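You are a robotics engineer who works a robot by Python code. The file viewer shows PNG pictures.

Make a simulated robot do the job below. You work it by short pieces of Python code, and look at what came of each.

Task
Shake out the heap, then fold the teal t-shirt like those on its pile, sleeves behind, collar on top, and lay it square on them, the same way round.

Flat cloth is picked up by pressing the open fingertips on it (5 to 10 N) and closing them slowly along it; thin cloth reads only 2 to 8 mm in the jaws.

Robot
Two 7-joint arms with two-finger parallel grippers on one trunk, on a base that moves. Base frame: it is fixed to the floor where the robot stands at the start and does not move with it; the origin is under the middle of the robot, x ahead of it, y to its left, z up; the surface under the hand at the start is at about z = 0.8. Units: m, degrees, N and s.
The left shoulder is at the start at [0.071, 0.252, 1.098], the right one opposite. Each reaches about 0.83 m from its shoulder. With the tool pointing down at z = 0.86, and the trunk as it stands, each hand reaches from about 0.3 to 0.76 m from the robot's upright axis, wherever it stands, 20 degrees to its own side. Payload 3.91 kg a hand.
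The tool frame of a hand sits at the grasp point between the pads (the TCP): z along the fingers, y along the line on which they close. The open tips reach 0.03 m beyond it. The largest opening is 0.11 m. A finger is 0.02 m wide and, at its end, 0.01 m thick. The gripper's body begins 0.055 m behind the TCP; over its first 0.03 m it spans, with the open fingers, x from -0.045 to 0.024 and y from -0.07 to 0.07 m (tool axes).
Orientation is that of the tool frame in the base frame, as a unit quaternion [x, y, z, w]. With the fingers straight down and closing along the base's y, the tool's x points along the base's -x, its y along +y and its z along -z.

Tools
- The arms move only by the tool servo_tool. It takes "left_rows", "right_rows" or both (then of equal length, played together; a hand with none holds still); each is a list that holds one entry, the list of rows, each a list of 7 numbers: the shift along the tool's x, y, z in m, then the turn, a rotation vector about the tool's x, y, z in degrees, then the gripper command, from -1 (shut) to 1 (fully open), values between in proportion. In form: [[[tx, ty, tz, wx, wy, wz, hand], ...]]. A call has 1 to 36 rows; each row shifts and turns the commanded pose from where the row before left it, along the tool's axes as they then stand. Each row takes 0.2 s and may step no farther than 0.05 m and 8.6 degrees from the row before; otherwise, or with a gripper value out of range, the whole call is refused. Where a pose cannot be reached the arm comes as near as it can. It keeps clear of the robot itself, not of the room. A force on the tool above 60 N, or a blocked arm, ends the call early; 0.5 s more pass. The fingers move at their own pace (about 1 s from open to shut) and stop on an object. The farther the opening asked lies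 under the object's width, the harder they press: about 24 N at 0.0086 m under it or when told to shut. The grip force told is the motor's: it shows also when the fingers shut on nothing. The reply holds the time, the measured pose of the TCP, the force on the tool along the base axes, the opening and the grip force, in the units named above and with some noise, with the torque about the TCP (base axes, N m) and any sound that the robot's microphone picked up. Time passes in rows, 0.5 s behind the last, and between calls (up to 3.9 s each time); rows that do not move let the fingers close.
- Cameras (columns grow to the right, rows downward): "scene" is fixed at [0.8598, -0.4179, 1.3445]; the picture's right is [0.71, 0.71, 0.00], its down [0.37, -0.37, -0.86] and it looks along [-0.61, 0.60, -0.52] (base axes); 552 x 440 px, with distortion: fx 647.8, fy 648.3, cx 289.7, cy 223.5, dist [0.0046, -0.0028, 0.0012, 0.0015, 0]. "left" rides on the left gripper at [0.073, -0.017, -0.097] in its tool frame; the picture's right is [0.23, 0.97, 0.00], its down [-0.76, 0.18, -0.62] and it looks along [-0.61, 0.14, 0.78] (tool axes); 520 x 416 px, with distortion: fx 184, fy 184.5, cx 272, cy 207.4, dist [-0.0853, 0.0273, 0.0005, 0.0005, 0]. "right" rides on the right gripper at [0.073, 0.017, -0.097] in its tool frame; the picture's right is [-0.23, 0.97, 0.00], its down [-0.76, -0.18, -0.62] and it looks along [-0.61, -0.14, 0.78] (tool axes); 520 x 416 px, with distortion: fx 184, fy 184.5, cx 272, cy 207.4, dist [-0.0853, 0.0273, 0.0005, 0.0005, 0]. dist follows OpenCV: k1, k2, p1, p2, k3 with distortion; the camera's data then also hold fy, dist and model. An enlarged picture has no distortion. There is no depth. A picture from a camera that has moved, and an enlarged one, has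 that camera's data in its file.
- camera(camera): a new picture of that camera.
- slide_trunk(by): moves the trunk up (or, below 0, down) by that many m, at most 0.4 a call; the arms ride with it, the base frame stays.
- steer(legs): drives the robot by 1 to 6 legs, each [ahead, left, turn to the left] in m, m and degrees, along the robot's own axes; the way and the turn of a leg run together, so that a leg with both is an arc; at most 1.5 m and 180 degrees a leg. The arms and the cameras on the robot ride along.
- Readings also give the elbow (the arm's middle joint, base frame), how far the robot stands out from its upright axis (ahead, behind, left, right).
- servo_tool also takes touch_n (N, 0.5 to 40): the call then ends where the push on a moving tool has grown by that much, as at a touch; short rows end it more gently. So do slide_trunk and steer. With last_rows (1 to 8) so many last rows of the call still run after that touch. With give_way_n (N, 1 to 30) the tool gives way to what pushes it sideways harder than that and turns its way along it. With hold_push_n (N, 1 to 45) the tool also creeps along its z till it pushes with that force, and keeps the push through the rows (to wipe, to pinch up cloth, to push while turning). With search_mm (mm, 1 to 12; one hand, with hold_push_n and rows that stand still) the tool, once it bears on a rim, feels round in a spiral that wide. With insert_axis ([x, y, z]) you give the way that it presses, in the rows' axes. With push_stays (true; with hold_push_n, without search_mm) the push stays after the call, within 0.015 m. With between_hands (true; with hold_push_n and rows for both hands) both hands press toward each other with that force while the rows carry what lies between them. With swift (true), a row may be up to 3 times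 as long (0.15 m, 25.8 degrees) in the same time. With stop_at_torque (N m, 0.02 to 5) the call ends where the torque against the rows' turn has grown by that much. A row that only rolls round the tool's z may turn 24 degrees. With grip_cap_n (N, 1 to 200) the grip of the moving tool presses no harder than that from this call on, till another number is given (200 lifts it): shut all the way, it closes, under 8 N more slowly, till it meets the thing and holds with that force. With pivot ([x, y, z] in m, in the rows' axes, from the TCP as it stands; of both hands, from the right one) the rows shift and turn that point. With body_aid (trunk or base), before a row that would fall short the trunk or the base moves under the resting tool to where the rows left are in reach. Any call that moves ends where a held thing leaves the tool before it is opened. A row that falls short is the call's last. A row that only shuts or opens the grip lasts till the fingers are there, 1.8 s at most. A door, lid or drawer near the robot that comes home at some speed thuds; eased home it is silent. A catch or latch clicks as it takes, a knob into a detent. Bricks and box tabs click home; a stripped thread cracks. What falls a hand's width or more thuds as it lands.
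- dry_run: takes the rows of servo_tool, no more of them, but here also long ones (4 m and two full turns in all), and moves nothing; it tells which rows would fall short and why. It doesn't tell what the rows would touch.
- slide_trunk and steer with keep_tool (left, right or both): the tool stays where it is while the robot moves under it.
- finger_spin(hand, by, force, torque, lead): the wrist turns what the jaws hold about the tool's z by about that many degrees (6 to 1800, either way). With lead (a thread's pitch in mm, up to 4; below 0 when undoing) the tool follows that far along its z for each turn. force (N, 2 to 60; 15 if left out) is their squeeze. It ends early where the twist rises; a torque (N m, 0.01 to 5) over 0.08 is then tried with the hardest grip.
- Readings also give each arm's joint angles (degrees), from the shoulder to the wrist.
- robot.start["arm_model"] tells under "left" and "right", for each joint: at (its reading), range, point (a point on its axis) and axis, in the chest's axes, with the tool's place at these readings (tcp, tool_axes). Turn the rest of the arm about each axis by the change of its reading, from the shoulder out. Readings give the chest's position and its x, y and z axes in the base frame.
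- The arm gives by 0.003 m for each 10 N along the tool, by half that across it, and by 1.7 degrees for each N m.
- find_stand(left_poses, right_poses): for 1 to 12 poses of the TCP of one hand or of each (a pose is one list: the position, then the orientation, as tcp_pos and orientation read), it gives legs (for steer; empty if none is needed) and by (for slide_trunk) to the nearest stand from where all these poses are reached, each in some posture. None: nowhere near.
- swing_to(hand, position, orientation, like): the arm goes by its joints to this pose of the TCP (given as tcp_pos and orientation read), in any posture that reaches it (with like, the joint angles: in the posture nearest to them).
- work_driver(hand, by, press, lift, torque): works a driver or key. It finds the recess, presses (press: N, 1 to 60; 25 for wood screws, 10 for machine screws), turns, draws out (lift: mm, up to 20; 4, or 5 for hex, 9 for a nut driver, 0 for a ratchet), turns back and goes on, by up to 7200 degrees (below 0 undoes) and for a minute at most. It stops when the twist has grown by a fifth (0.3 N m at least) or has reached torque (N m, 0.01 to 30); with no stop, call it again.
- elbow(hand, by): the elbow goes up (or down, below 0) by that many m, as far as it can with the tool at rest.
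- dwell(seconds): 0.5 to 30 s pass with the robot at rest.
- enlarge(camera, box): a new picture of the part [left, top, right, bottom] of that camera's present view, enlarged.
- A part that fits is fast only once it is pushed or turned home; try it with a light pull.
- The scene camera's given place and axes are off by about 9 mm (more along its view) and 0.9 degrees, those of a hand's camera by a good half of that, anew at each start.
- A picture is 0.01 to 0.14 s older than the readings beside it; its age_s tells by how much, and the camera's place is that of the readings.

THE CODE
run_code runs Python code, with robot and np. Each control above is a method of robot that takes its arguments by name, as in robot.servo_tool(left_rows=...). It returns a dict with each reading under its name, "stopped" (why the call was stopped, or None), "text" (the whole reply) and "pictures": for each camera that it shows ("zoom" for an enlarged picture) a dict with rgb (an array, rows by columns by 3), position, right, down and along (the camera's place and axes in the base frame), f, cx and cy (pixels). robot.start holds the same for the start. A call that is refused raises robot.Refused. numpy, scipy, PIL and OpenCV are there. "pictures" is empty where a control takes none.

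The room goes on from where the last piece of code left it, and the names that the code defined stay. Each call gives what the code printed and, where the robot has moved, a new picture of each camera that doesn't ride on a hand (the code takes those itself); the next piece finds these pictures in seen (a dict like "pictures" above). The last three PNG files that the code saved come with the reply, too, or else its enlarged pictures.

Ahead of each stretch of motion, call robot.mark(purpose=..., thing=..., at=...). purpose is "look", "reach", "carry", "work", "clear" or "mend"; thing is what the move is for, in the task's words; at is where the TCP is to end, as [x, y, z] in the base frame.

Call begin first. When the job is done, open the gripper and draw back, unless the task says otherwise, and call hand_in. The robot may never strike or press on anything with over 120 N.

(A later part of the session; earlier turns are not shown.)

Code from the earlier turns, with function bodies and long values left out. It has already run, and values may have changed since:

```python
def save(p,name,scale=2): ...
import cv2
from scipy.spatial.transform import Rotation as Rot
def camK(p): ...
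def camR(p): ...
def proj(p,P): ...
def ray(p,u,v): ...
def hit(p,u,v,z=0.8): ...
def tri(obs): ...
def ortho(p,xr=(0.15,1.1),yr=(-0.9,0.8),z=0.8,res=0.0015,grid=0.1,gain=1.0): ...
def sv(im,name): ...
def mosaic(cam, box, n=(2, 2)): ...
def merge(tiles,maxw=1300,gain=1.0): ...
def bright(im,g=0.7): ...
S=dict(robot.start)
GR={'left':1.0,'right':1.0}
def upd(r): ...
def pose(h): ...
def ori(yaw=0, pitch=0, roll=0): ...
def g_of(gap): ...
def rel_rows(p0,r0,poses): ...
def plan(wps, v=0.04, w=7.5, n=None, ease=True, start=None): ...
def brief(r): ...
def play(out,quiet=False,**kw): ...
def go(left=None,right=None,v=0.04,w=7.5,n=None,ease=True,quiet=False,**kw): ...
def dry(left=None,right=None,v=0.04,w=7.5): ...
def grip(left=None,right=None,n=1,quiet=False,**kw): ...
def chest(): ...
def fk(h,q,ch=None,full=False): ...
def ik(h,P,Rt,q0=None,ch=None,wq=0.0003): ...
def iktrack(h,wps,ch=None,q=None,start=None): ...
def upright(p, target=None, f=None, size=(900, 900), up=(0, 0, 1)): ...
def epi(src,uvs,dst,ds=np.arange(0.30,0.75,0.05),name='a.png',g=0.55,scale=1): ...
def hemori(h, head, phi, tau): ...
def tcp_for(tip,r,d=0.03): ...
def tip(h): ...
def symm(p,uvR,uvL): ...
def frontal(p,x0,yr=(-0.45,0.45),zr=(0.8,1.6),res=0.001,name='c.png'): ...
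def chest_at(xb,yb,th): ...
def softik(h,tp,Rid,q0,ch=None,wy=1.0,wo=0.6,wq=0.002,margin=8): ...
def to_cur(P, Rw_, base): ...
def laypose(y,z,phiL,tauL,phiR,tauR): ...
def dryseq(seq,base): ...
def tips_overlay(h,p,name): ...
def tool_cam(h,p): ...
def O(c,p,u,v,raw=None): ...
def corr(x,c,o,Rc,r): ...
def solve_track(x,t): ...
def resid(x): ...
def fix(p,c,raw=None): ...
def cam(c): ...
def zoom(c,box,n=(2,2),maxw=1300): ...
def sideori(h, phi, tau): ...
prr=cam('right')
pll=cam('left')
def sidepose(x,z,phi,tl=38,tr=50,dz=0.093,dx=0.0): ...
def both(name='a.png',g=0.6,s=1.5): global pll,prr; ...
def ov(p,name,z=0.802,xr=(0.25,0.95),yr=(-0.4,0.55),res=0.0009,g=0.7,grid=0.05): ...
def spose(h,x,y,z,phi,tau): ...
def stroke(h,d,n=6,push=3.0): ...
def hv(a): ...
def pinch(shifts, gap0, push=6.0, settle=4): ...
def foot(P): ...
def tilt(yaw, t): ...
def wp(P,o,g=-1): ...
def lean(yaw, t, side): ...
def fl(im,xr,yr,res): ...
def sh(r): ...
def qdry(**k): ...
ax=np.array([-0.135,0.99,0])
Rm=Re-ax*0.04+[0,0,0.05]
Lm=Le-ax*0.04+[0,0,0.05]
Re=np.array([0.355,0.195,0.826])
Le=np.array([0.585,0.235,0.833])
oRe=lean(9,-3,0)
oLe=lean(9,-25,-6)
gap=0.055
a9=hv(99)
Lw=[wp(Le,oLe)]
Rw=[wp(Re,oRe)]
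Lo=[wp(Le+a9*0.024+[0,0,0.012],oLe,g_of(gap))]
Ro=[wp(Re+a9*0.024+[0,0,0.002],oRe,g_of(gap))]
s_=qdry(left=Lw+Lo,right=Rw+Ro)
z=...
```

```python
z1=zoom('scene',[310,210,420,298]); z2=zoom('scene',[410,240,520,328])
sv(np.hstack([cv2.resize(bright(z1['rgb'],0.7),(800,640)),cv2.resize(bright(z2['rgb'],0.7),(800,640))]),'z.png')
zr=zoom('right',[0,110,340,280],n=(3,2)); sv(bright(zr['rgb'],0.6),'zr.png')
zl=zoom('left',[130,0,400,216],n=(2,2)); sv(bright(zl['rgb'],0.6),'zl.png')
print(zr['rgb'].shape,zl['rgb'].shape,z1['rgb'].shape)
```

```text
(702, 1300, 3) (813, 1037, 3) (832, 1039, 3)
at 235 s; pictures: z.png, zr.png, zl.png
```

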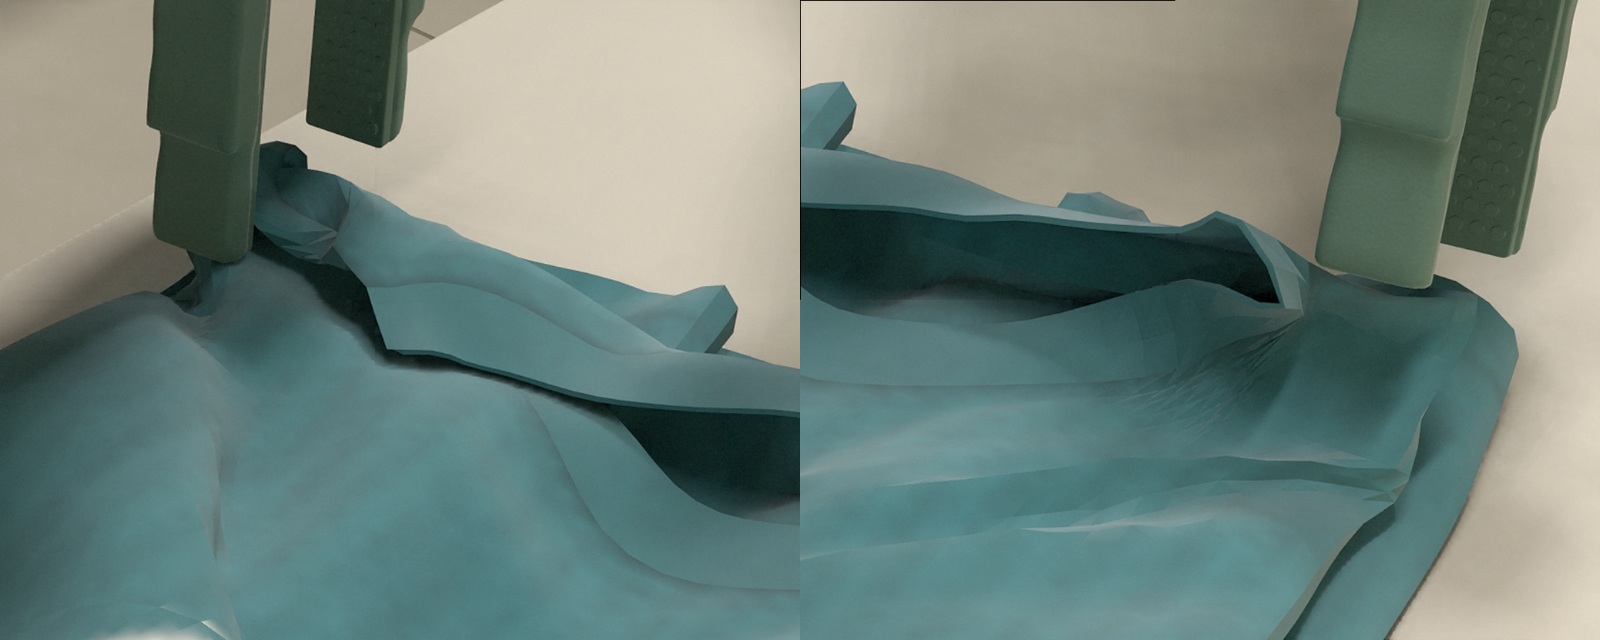

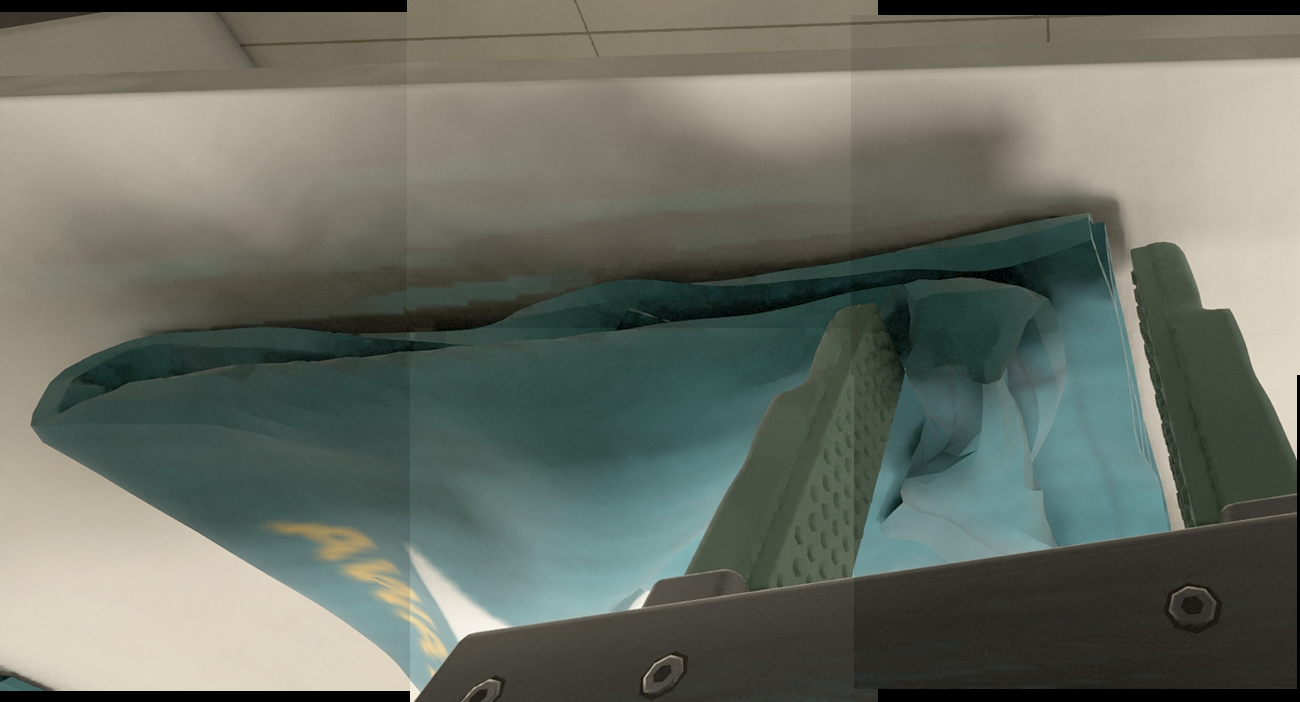

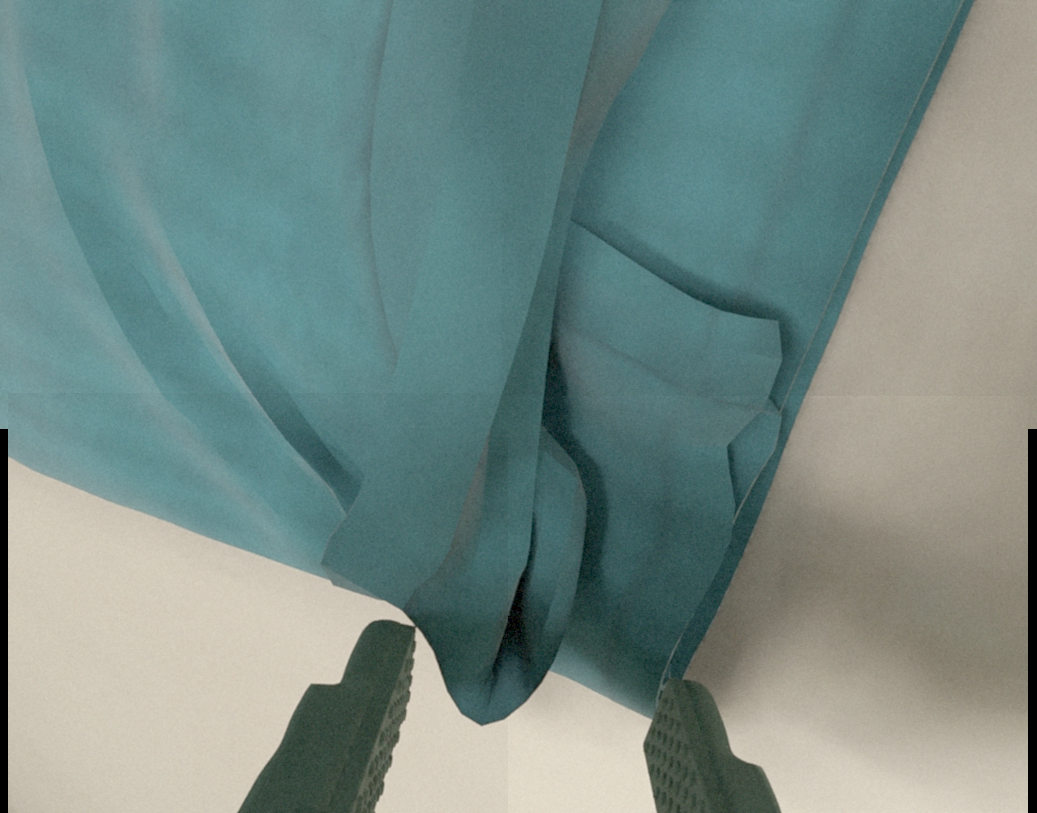

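```python
k=1039/800
print('A',tri([(z1,388*k,350*k),(zr,881,528)]))
print('B',tri([(z2,503*k,312*k),(zl,324,566)]))
print('mount left',tri([(z,329,465),(zr,410,543)]))
print('A letter',tri([(z,238,502),(zr,265,527)]))
pm=cam('left'); 
print('mount right',tri([(z,635,642),(pm,128/1.5,79/1.5)]))
for nm,p,u,v,zz in[('hem near',zr,1090,216,0.812),('curl near',zr,990,382,0.835),('curl near out',zr,1060,330,0.825),('hem far',zl,655,715,0.825),('curl far',zl,485,724,0.84),('fold near',zr,33,425,0.82)]:
    print(nm,np.round(hit(p,u,v,zz),3))
print(tip('left'),tip('right'))
for h in('left','right'):
    P,o=pose(h); print(h,[np.round(P+o.apply([0,s*0.0275,0.03]),3) for s in(-1,1)])
im=ov(z,'o2.png',z=0.83,xr=(0.3,0.7),yr=(-0.12,0.34),res=0.0005,grid=0.02)
```

```text
A (array([0.41207774, 0.17707086, 0.8347761 ]), [0.0015, 0.0015])
B (array([0.57156225, 0.20947623, 0.85944546]), [0.0021, 0.0021])
mount left (array([0.42433192, 0.0241883 , 0.83079689]), [0.0013, 0.0013])
A letter (array([ 0.4157882 , -0.01695708,  0.83180378]), [0.001, 0.001])
mount right (array([0.5749576 , 0.03057716, 0.83278991]), [0.0061, 0.0061])
hem near [0.336 0.236 0.812]
curl near [0.364 0.214 0.835]
curl near out [0.357 0.229 0.825]
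hem far [0.584 0.283 0.825]
curl far [0.604 0.249 0.84 ]
fold near [ 0.384 -0.077  0.82 ]
[0.58141679 0.25887026 0.84460986] [0.35135046 0.21883587 0.82724724]
left [array([0.585, 0.234, 0.856]), array([0.578, 0.284, 0.833])]
right [array([0.356, 0.192, 0.829]), array([0.347, 0.246, 0.826])]
at 235 s; pictures: o2.png
```

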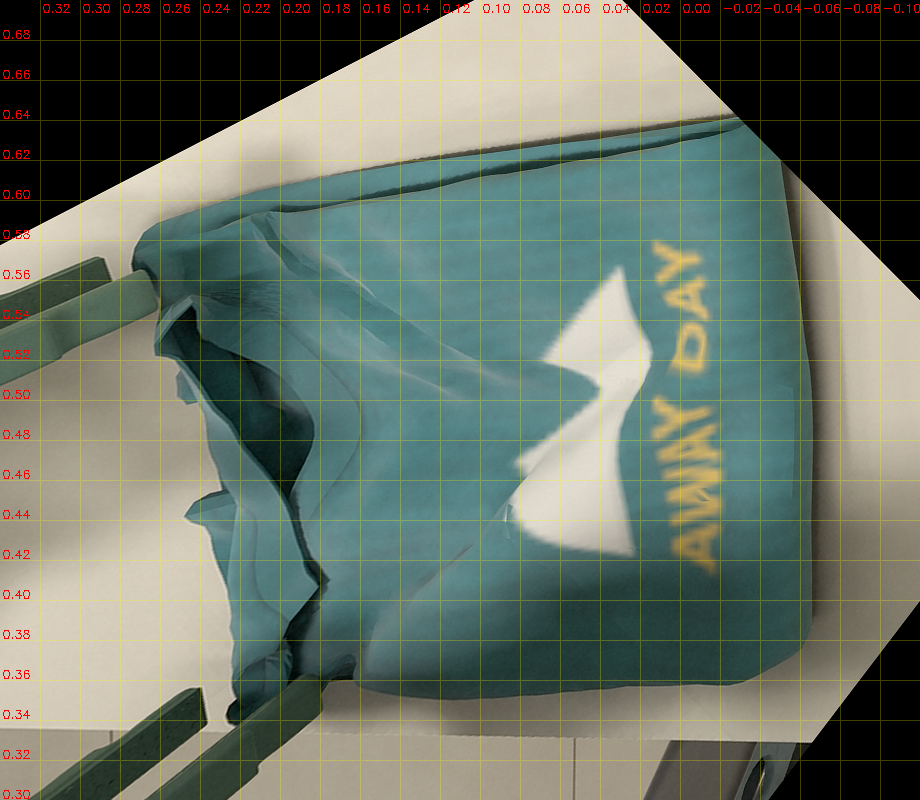

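```python
def fw(Pf,o,gap,s=-1): return (np.array(Pf)-o.apply([0,s*gap/2,0.03]),o,g_of(gap))
oW=lean(9,22,0); oWl=lean(9,18,-6)
Rw=[fw([0.358,0.192,0.829],lean(9,10,0),0.07),fw([0.360,0.192,0.828],oW,0.08),fw([0.362,0.198,0.827],oW,0.08),fw([0.364,0.262,0.822],oW,0.08)]
Lw=[fw([0.582,0.222,0.885],lean(9,-5,-6),0.07),fw([0.574,0.18,0.868],oWl,0.08),fw([0.572,0.192,0.846],oWl,0.08),fw([0.558,0.285,0.838],oWl,0.08)]
s_=qdry(left=Lw,right=Rw); print(s_)
if s_=='OK':
    robot.mark(purpose='work',thing='teal t-shirt (brush the collar flat)',at=list(Rw[-1][0]))
    go(left=Lw,right=Rw,v=0.016,w=6)
    both('a.png')
    z=zoom('scene',[190,170,530,440]); sv(bright(z['rgb'],0.75),'z.png')
```

```text
OK
t 238.7 stopped: None
  left [0.5502 0.3125 0.8789] z [ 0.05  0.31 -0.95] y [-0.15  0.94  0.3 ] F [0.3, -0.1, -0.2] gap 0.0794 gf 0.0 q [109.2, 42.4, -96.6, 107.5, 71.4, -96.4, 74.3]
  right [0.3603 0.2878 0.8657] z [-0.06  0.37 -0.93] y [-0.15  0.91  0.38] F [0.4, 0.2, -0.2] gap 0.0808 gf 0.1 q [101.4, -13.2, -96.7, 92.5, -107.5, 65.5, -81.5]
   ["left joints allow a turn about the tool's z of: [250.0, -100.0]", "right joints allow a turn about the tool's z of: [220.0, -90.0]"]
at 239 s; pictures: scene, a.png, z.png
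```

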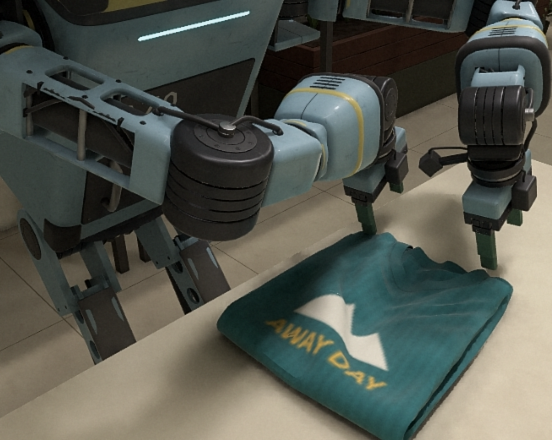

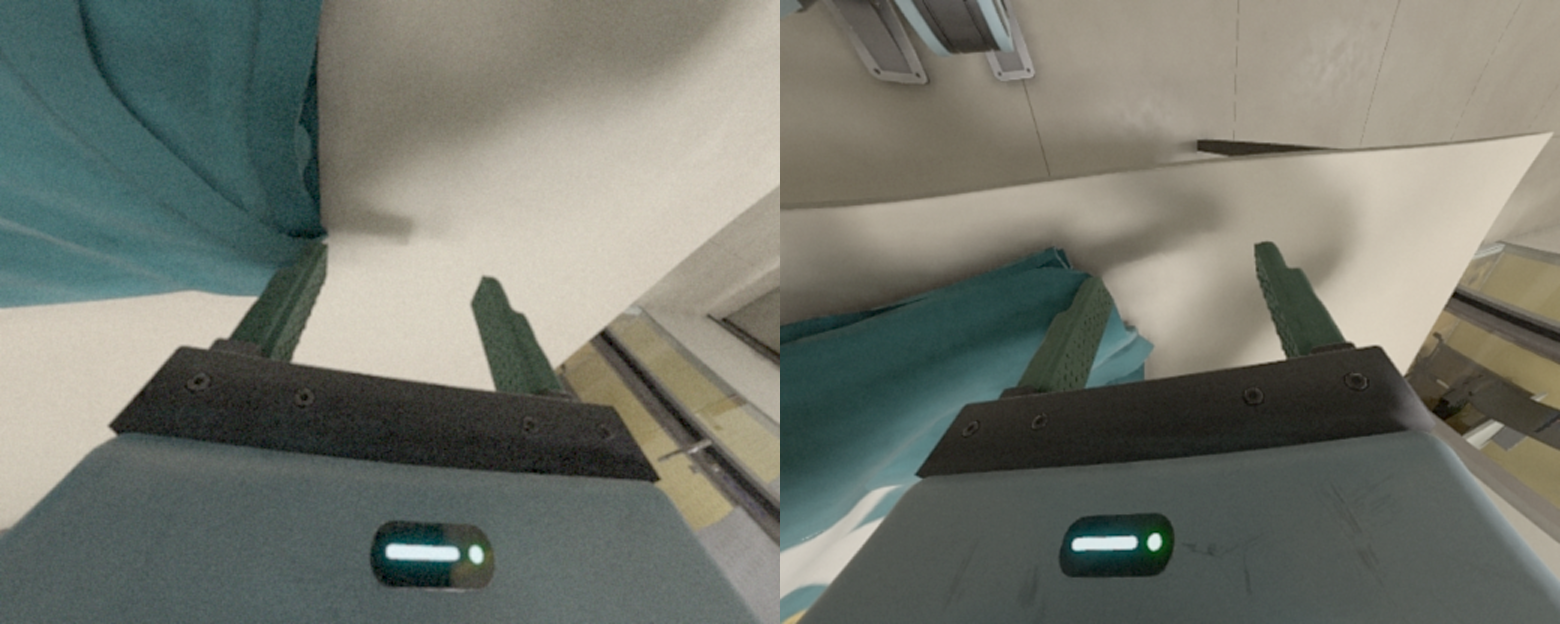

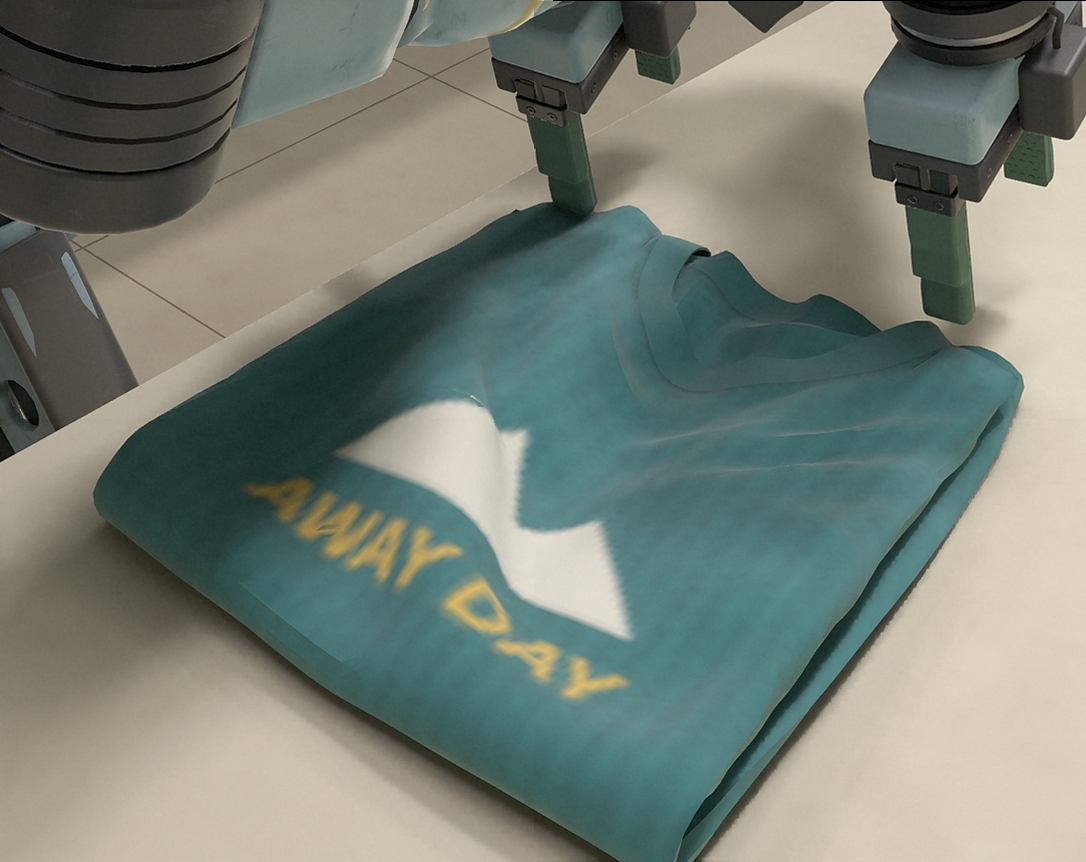

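```python
im=ov(z,'o2.png',z=0.822,xr=(0.3,0.7),yr=(-0.12,0.34),res=0.0005,grid=0.02)
C0=np.array([0.489,0.104,0.0]); phi0=99.5
def turnpath(C0,phi0,phi1,C1,Pl,ol,Pr,orr,g,k=8):
    L=[];R=[]
    for i in range(1,k+2):
        a=min(i,k)/k; th=(phi1-phi0)*a; Rz=Rot.from_euler('z',th,degrees=True)
        b=0 if a<=0.6 else (a-0.6)/0.4*0.3
        if i==k+1: b=1
        C=C0+(C1-C0)*b+np.array([0.008*np.sin(np.pi*min(a/0.9,1)),0,0])
        L.append(wp(C+Rz.apply(Pl-C0),Rz*ol,g)); R.append(wp(C+Rz.apply(Pr-C0),Rz*orr,g))
    return L,R
gw=g_of(0.10)
for (yaw,v,du) in[(9.5,0.095,0),(9.5,0.10,0.02),(-10,0.095,0.02),(-30,0.095,0.0),(-80.5,0.075,0.06)]:
    Pl=C0+hv(phi0)*du-hv(phi0+90)*v+[0,0,0.812]; Pr=C0-hv(phi0)*du+hv(phi0+90)*v+[0,0,0.812]
    o=ori(yaw)
    L,R=turnpath(C0,phi0,179,np.array([0.42,0.10,0]),Pl,o,Pr,o,gw)
    print(yaw,v,du,qdry(left=[wp(Pl+[0,0,0.06],o,gw),wp(Pl,o,gw)]+L,right=[wp(Pr+[0,0,0.06],o,gw),wp(Pr,o,gw)]+R))
```

```text
9.5 0.095 0 right hand would fall short: row 24 (row 24: joint 7 at its end (1 is at the shoulder); short by 0.004 m and 3.0 degrees; another posture of the arm reaches the last pose; with body_aid the robot looks for a place from which the rows are in reach)
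9.5 0.1 0.02 right hand would fall short: row 24, 25 (row 24: joint 7 at its end (1 is at the shoulder); short by 0.005 m and 4.0 degrees; another posture of the arm reaches the last pose; with body_aid the robot looks for a place from which the rows are in reach)
-10 0.095 0.02 OK
-30 0.095 0.0 OK
-80.5 0.075 0.06 OK
at 239 s; pictures: scene, o2.png
```

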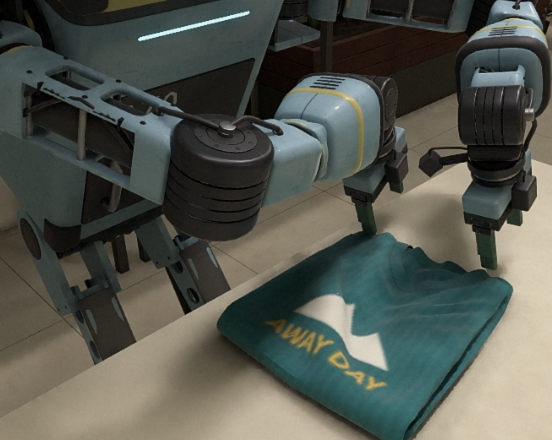

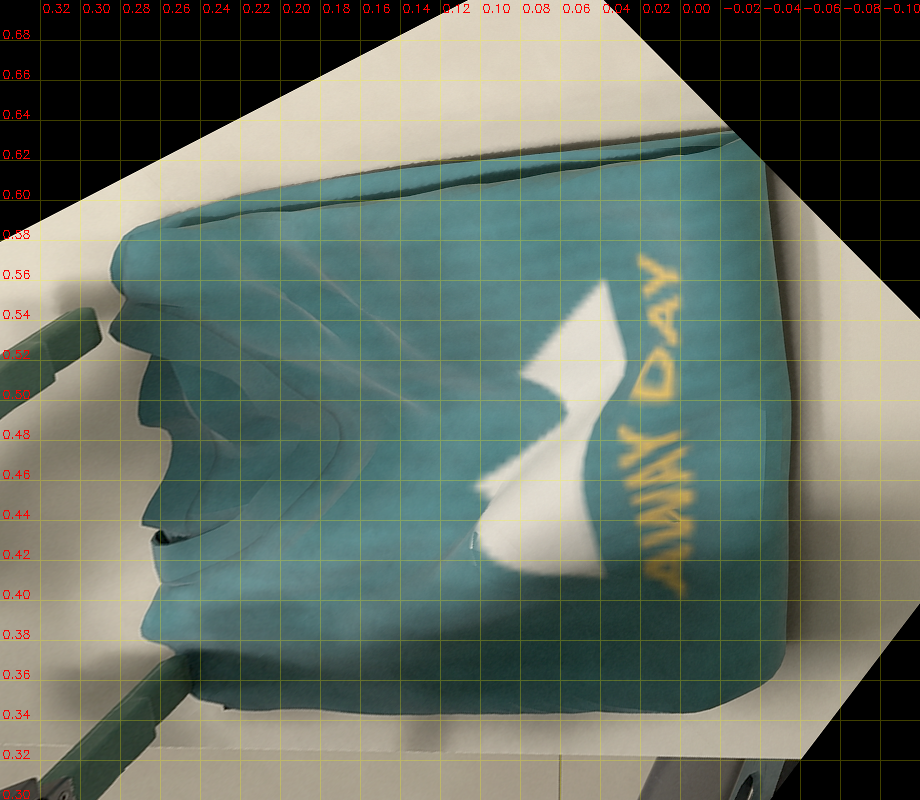

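```python
o=ori(-12); gw=g_of(0.10)
Pl=C0+hv(phi0)*0.015-hv(phi0+90)*0.095+[0,0,0.89]; Pr=C0-hv(phi0)*0.005+hv(phi0+90)*0.095+[0,0,0.89]
Lw=[wp(tip('left')+[0,-0.005,0.035],lean(5,12,-4),gw),wp(Pl,o,gw)]; Rw=[wp(tip('right')+[0,-0.005,0.04],lean(5,15,0),gw),wp(Pr,o,gw)]
s_=qdry(left=Lw,right=Rw); print(s_)
if s_=='OK':
    robot.mark(purpose='reach',thing='teal t-shirt (folded)',at=list(tcp_for(Pr-[0,0,0.07],o)))
    go(left=Lw,right=Rw,v=0.035)
    both('a.png')
    im=ov(prr,'o1.png',z=0.818,xr=(0.28,0.7),yr=(-0.12,0.34),res=0.0006,grid=0.02)
    im=ov(pll,'o2.png',z=0.822,xr=(0.28,0.7),yr=(-0.12,0.34),res=0.0006,grid=0.02)
```

```text
OK
t 240.9 stopped: None
  left [0.5809 0.1344 0.9192] z [-0.01  0.   -1.  ] y [0.21 0.98 0.  ] F [0.2, 0.0, 0.1] gap 0.1003 gf 0.1 q [110.2, 21.6, -88.4, 90.8, 84.9, -90.0, 57.0]
  right [0.3951 0.0832 0.9194] z [ 0.01  0.   -1.  ] y [0.2  0.98 0.  ] F [-0.1, 0.2, -0.2] gap 0.0997 gf 0.0 q [112.6, 10.1, -93.8, 117.5, -95.2, 87.7, -60.5]
   ["left joints allow a turn about the tool's z of: [230.0, -110.0]", "right joints allow a turn about the tool's z of: [240.0, -110.0]"]
at 241 s; pictures: scene, a.png, o1.png, o2.png
```

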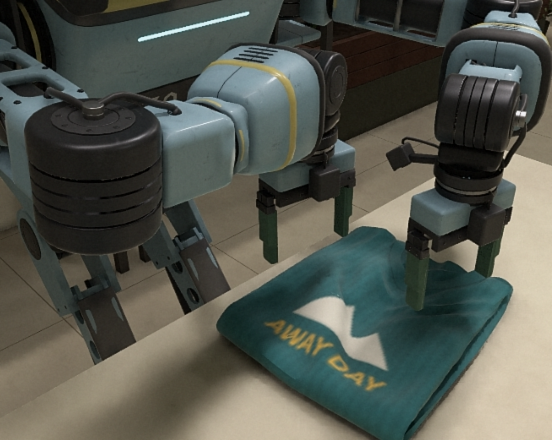

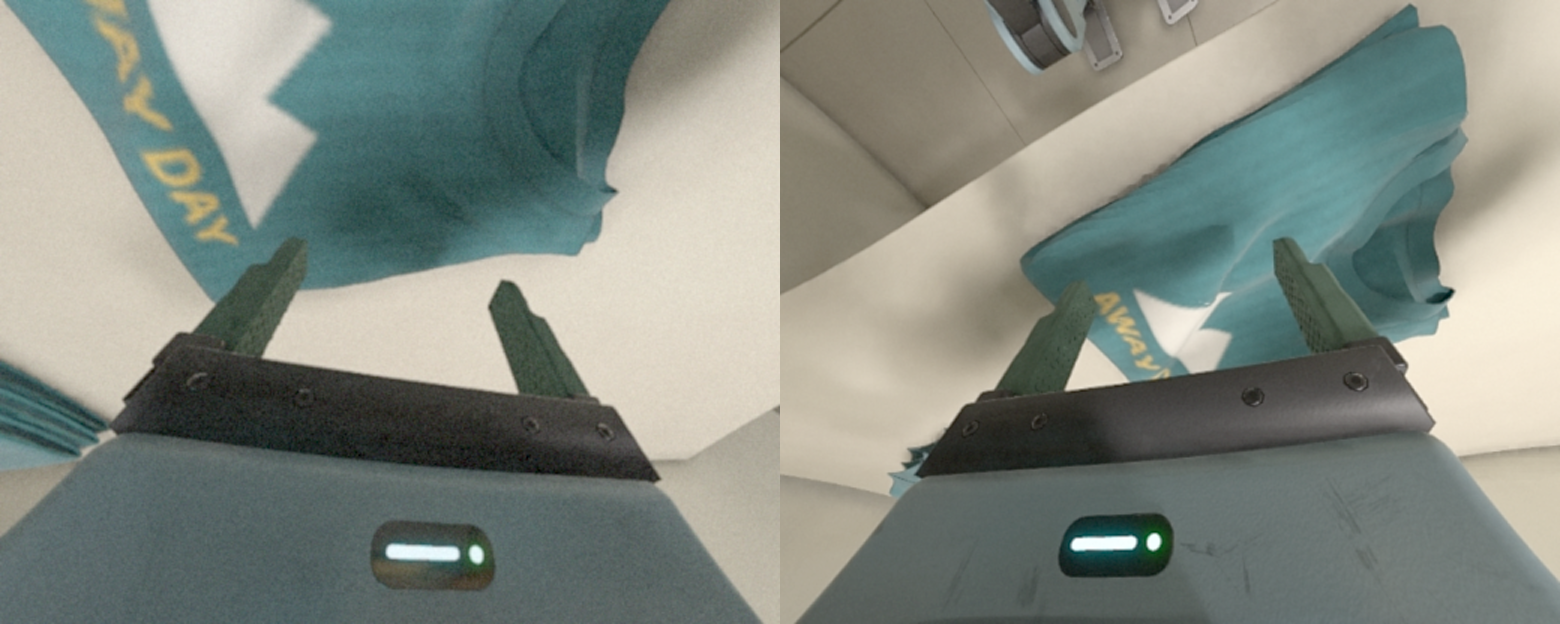

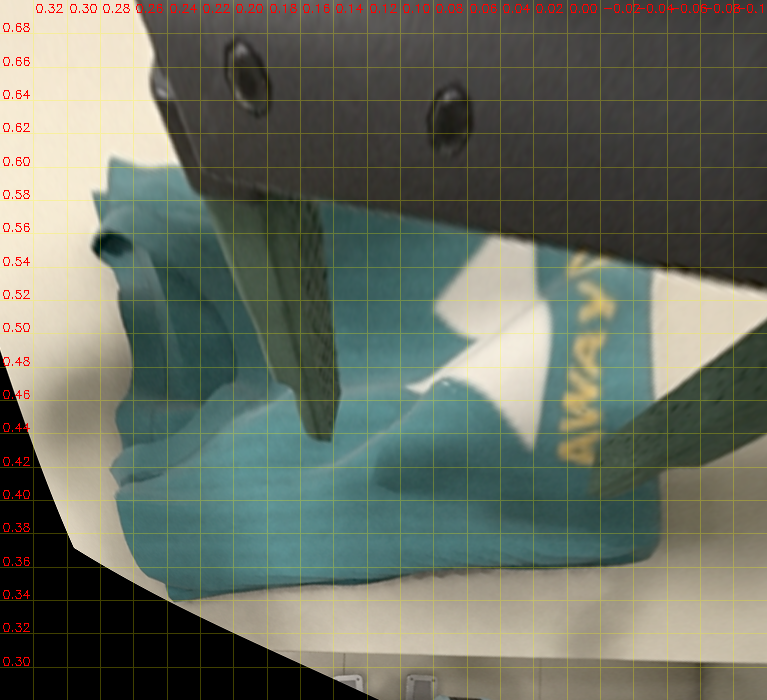

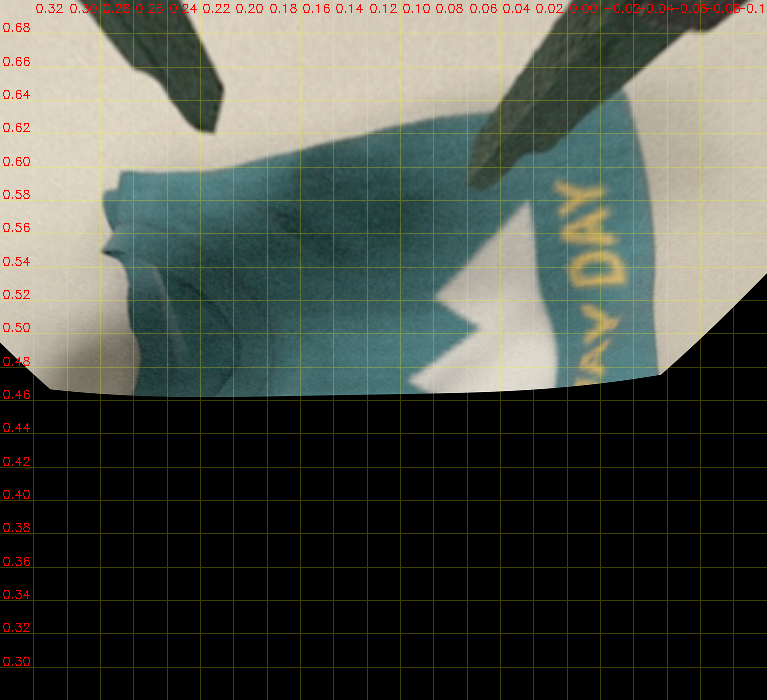

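```python
C0=np.array([0.485,0.108,0.0]); phi0=97.5
ol=ori(-5); orr=ori(-12)
Pl=np.array([0.574,0.132,0.821]); Pr=np.array([0.394,0.092,0.823])
L,R=turnpath(C0,phi0,179,np.array([0.415,0.10,0]),Pl-[0,0,0.008],ol,Pr-[0,0,0.008],orr,gw)
s_=qdry(left=[wp(Pl,ol,gw)]+L,right=[wp(Pr,orr,gw)]+R); print(s_)
if s_=='OK':
    go(left=[wp(Pl,ol,gw)],right=[wp(Pr,orr,gw)],v=0.018)
    print(tip('left'),tip('right'))
```

```text
OK
t 242.5 stopped: None
  left [0.5747 0.1324 0.8517] z [ 0. -0. -1.] y [ 0.08  1.   -0.  ] F [-0.1, 0.1, 0.8] gap 0.1003 gf 0.0 q [103.4, 21.4, -90.7, 90.2, 78.2, -84.5, 64.5]
  right [0.3935 0.0922 0.8534] z [-0.  0. -1.] y [ 0.21  0.98 -0.  ] F [0.3, 0.3, -0.1] gap 0.0997 gf 0.0 q [106.4, 8.2, -100.1, 113.5, -103.2, 83.4, -60.9]
   ["left joints allow a turn about the tool's z of: [230.0, -110.0]", "right joints allow a turn about the tool's z of: [240.0, -110.0]"]
[0.57481487 0.13227505 0.82170048] [0.3934403  0.09220631 0.82340006]
at 242 s; pictures: scene
```

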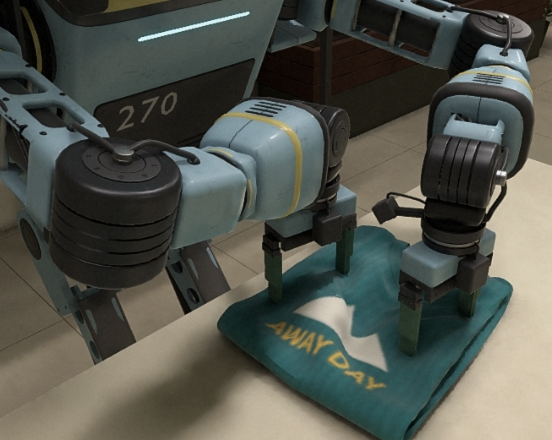

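```python
def pressmove(C,th,dC,n,settle=0,push=4.5,ease=True):
    # both hands as one rigid pair: turn th about C, shift dC
    w=np.ones(n)
    if ease: w[0]=0.5; w[-1]=0.5
    t=np.cumsum(w)/w.sum(); a={}
    for h in('left','right'):
        P,o=pose(h); out=[(P,o,GR[h])]*settle
        for s in t:
            Rz=Rot.from_euler('z',th*s,degrees=True); d=np.array(dC(s) if callable(dC) else np.array(dC)*s)
            out.append((C+d+Rz.apply(P-C),Rz*o,GR[h]))
        a[h+'_rows']=[rel_rows(P,o,out)]
    r=upd(robot.servo_tool(**a,hold_push_n=push)); brief(r); print(np.round(tip('left'),4),np.round(tip('right'),4)); return r
robot.mark(purpose='work',thing='teal t-shirt (turn it like the pile)',at=[0.42,0.01,0.845])
r=pressmove(C0,27,[0.008,0,0],7,settle=5)
both('a.png')
z=zoom('scene',[190,170,530,440]); sv(bright(z['rgb'],0.75),'z.png')
```

```text
t 245.5 stopped: None
  left [0.5612 0.1698 0.8454] z [ 0.01 -0.01 -1.  ] y [-0.38  0.93 -0.01] F [0.2, -1.2, 4.4] gap 0.1003 gf 0.4 q [100.4, 28.2, -88.3, 96.8, 75.3, -85.4, 90.9]
  right [0.4187 0.0525 0.8436] z [-0.01  0.   -1.  ] y [-0.26  0.97  0.  ] F [-0.9, 1.4, 3.8] gap 0.0997 gf 0.2 q [108.4, 15.1, -103.0, 114.6, -102.7, 79.5, -93.6]
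   ["left joints allow a turn about the tool's z of: [260.0, -80.0]", "right joints allow a turn about the tool's z of: [280.0, -80.0]"]
[0.5615 0.1696 0.8154] [0.4185 0.0525 0.8136]
at 246 s; pictures: scene, a.png, z.png
```

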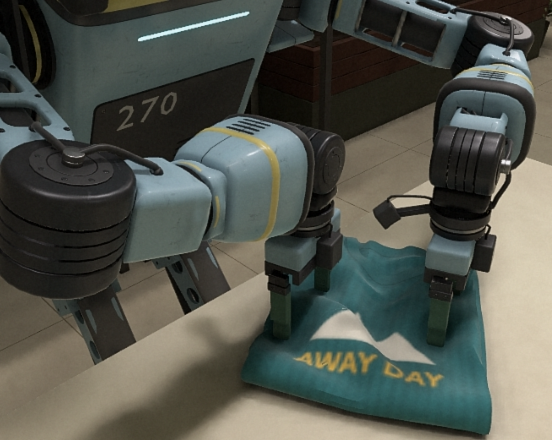

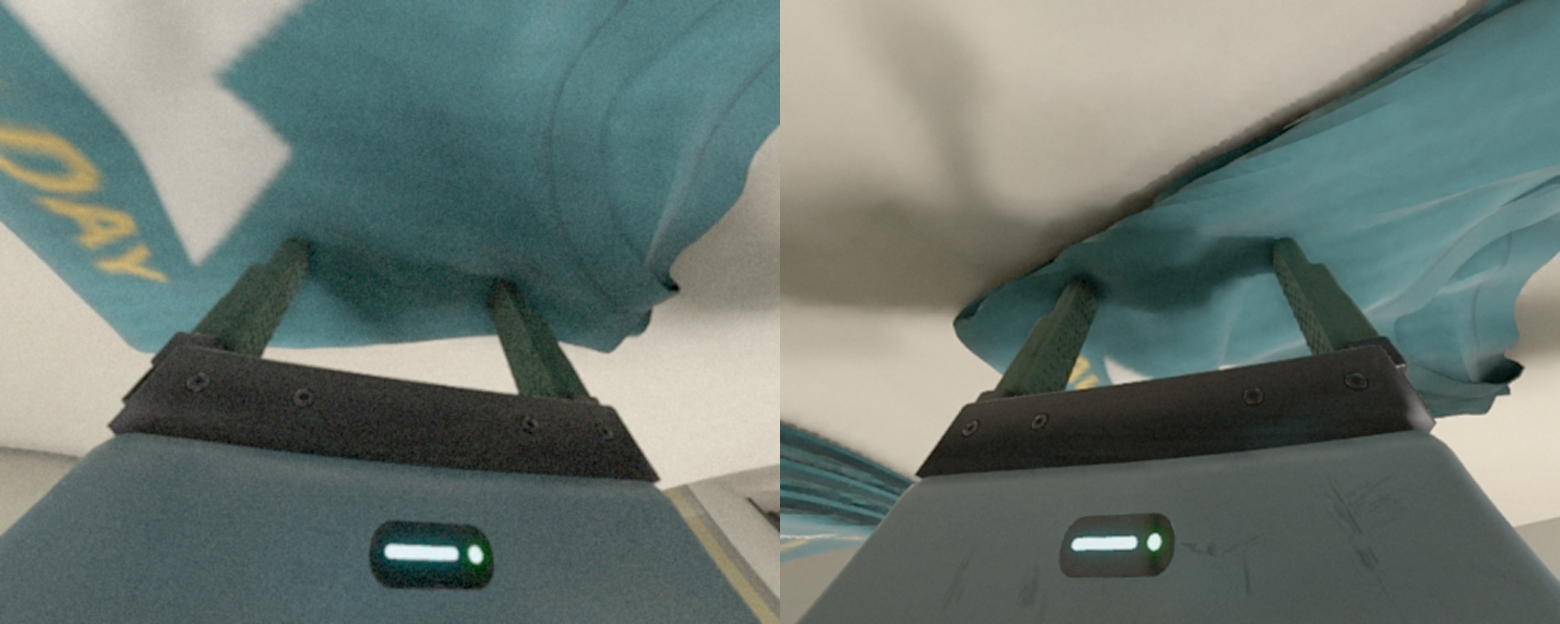

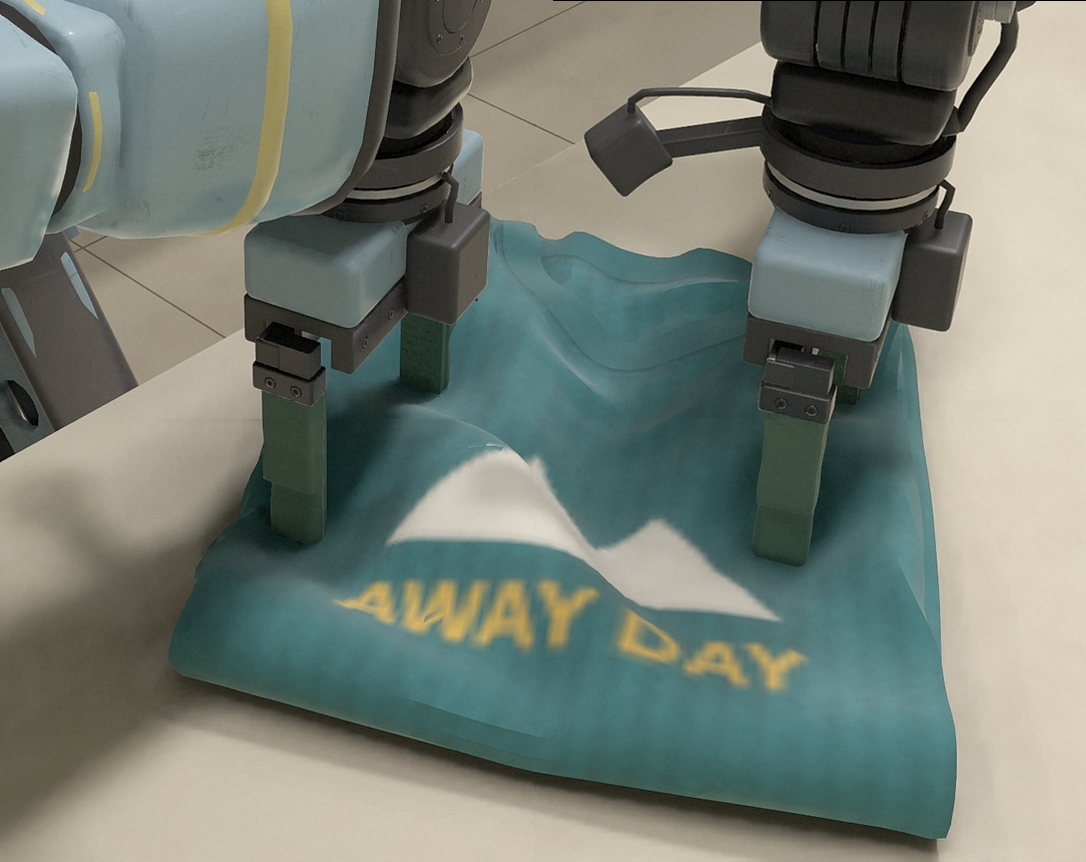

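```python
C1=C0+[0.008,0,0]
def dC(s): 
    b=np.clip((s-0.55)/0.45,0,1); return [-0.03*b*b,0,0]
a={}
n=13; w=np.ones(n); w[0]=0.5; w[-1]=0.6; t=np.cumsum(w)/w.sum()
for h in('left','right'):
    P,o=pose(h); out=[]
    for s in t:
        Rz=Rot.from_euler('z',54.5*s,degrees=True); out.append((C1+dC(s)+Rz.apply(P-C1),Rz*o,GR[h]))
    for d in(0.01,0.019,0.025): out.append((out[n-1][0]-[d,0,0],out[n-1][1],GR[h]))
    a[h+'_rows']=[rel_rows(P,o,out)]
s_=sh(robot.dry_run(**a)); print(s_)
if s_=='OK':
    r=upd(robot.servo_tool(**a,hold_push_n=4.5)); brief(r); print(np.round(tip('left'),4),np.round(tip('right'),4))
    both('a.png')
    z=zoom('scene',[150,170,490,440]); sv(bright(z['rgb'],0.75),'z.png')
```

```text
OK
t 249.1 stopped: None
  left [0.4283 0.2    0.8441] z [ 0.02  0.01 -1.  ] y [-0.97  0.23 -0.01] F [1.8, -0.6, 4.7] gap 0.1004 gf 0.3 q [89.8, 39.5, -83.8, 127.0, 66.6, -93.6, 162.1]
  right [0.4419 0.0152 0.8435] z [-0.   -0.01 -1.  ] y [-0.94  0.35 -0.  ] F [1.5, 0.8, 4.0] gap 0.0995 gf 0.0 q [111.9, 20.9, -106.3, 115.3, -101.2, 76.1, -153.0]
   ["left joints allow a turn about the tool's z of: [340.0, -10.0]", "right joints allow a turn about the tool's z of: [340.0, -20.0]"]
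[0.4288 0.2002 0.8141] [0.4419 0.0149 0.8135]
at 250 s; pictures: scene, a.png, z.png
```

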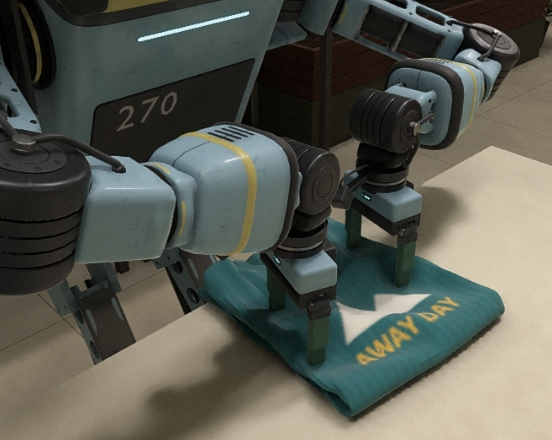

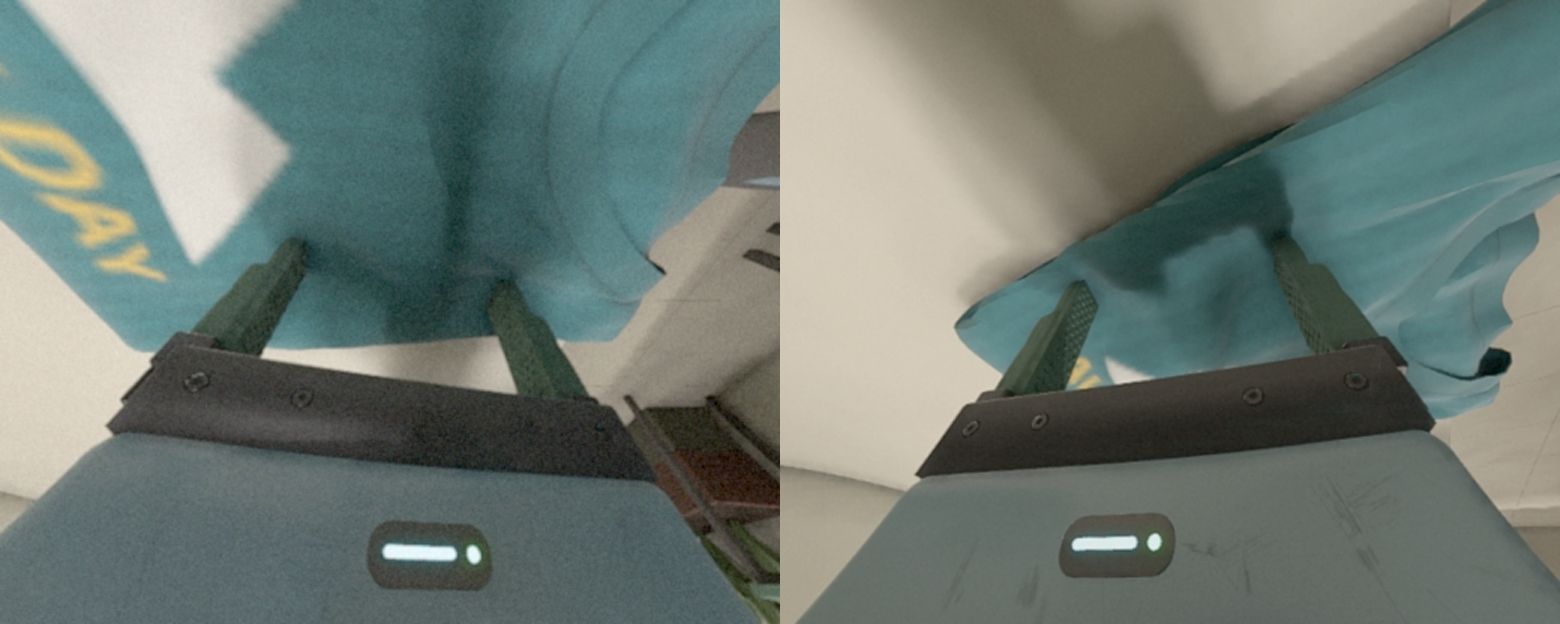

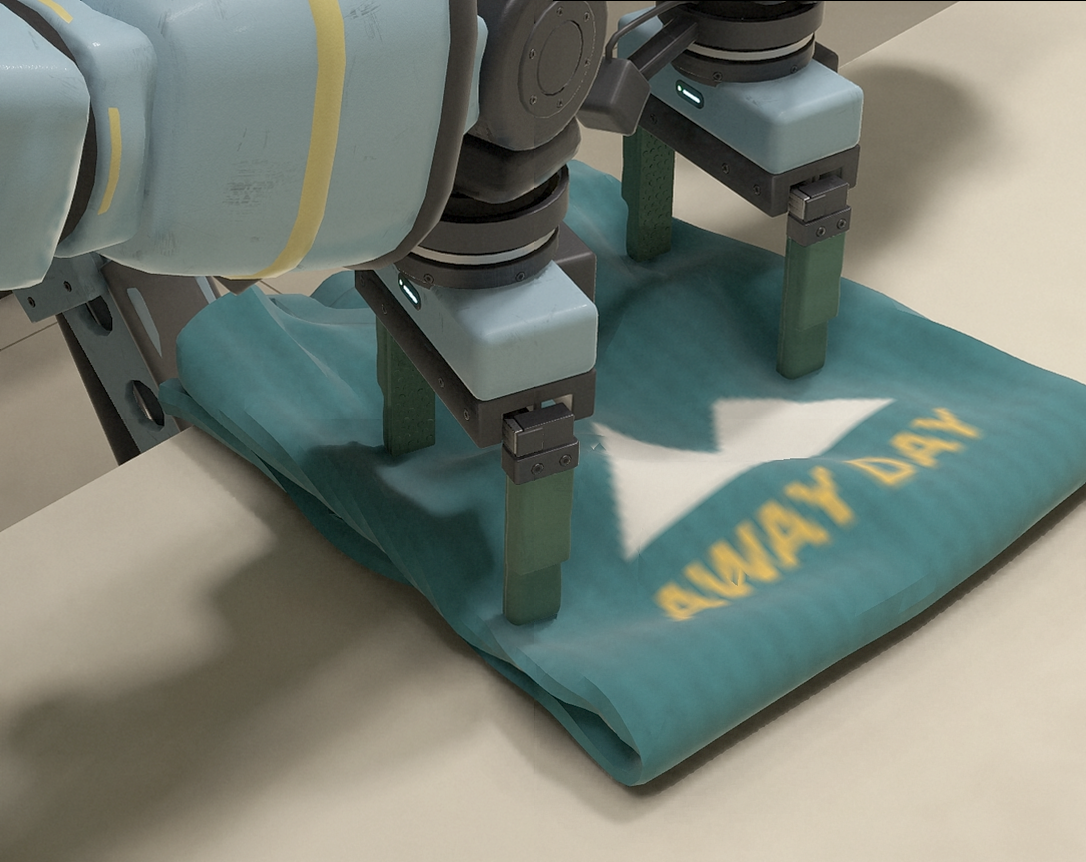

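```python
print(np.round(hit(z,160,385,0.812),3), np.round(hit(z,190,428,0.802),3),np.round(hit(z,635,785,0.806),3))
r=pressmove(C1,0,[-0.032,0,0],4)
both('a.png')
z=zoom('scene',[120,170,460,440]); sv(bright(z['rgb'],0.75),'z.png')
```

```text
[ 0.28  -0.012  0.812] [ 0.302 -0.014  0.802] [ 0.565 -0.032  0.806]
t 250.8 stopped: None
  left [0.3965 0.1999 0.8438] z [ 0.02  0.01 -1.  ] y [-0.97  0.23 -0.02] F [1.3, -0.8, 4.4] gap 0.1004 gf 0.4 q [88.0, 40.1, -84.5, 132.8, 64.8, -95.2, 166.8]
  right [0.4099 0.0147 0.8432] z [ 0.   -0.01 -1.  ] y [-0.94  0.35 -0.  ] F [1.9, 0.8, 4.5] gap 0.0995 gf 0.0 q [111.4, 20.7, -106.8, 121.0, -103.3, 76.9, -146.8]
   ["left joints allow a turn about the tool's z of: [350.0, -10.0]", "right joints allow a turn about the tool's z of: [330.0, -30.0]"]
[0.397  0.2001 0.8138] [0.4099 0.0145 0.8132]
at 252 s; pictures: scene, a.png, z.png
```

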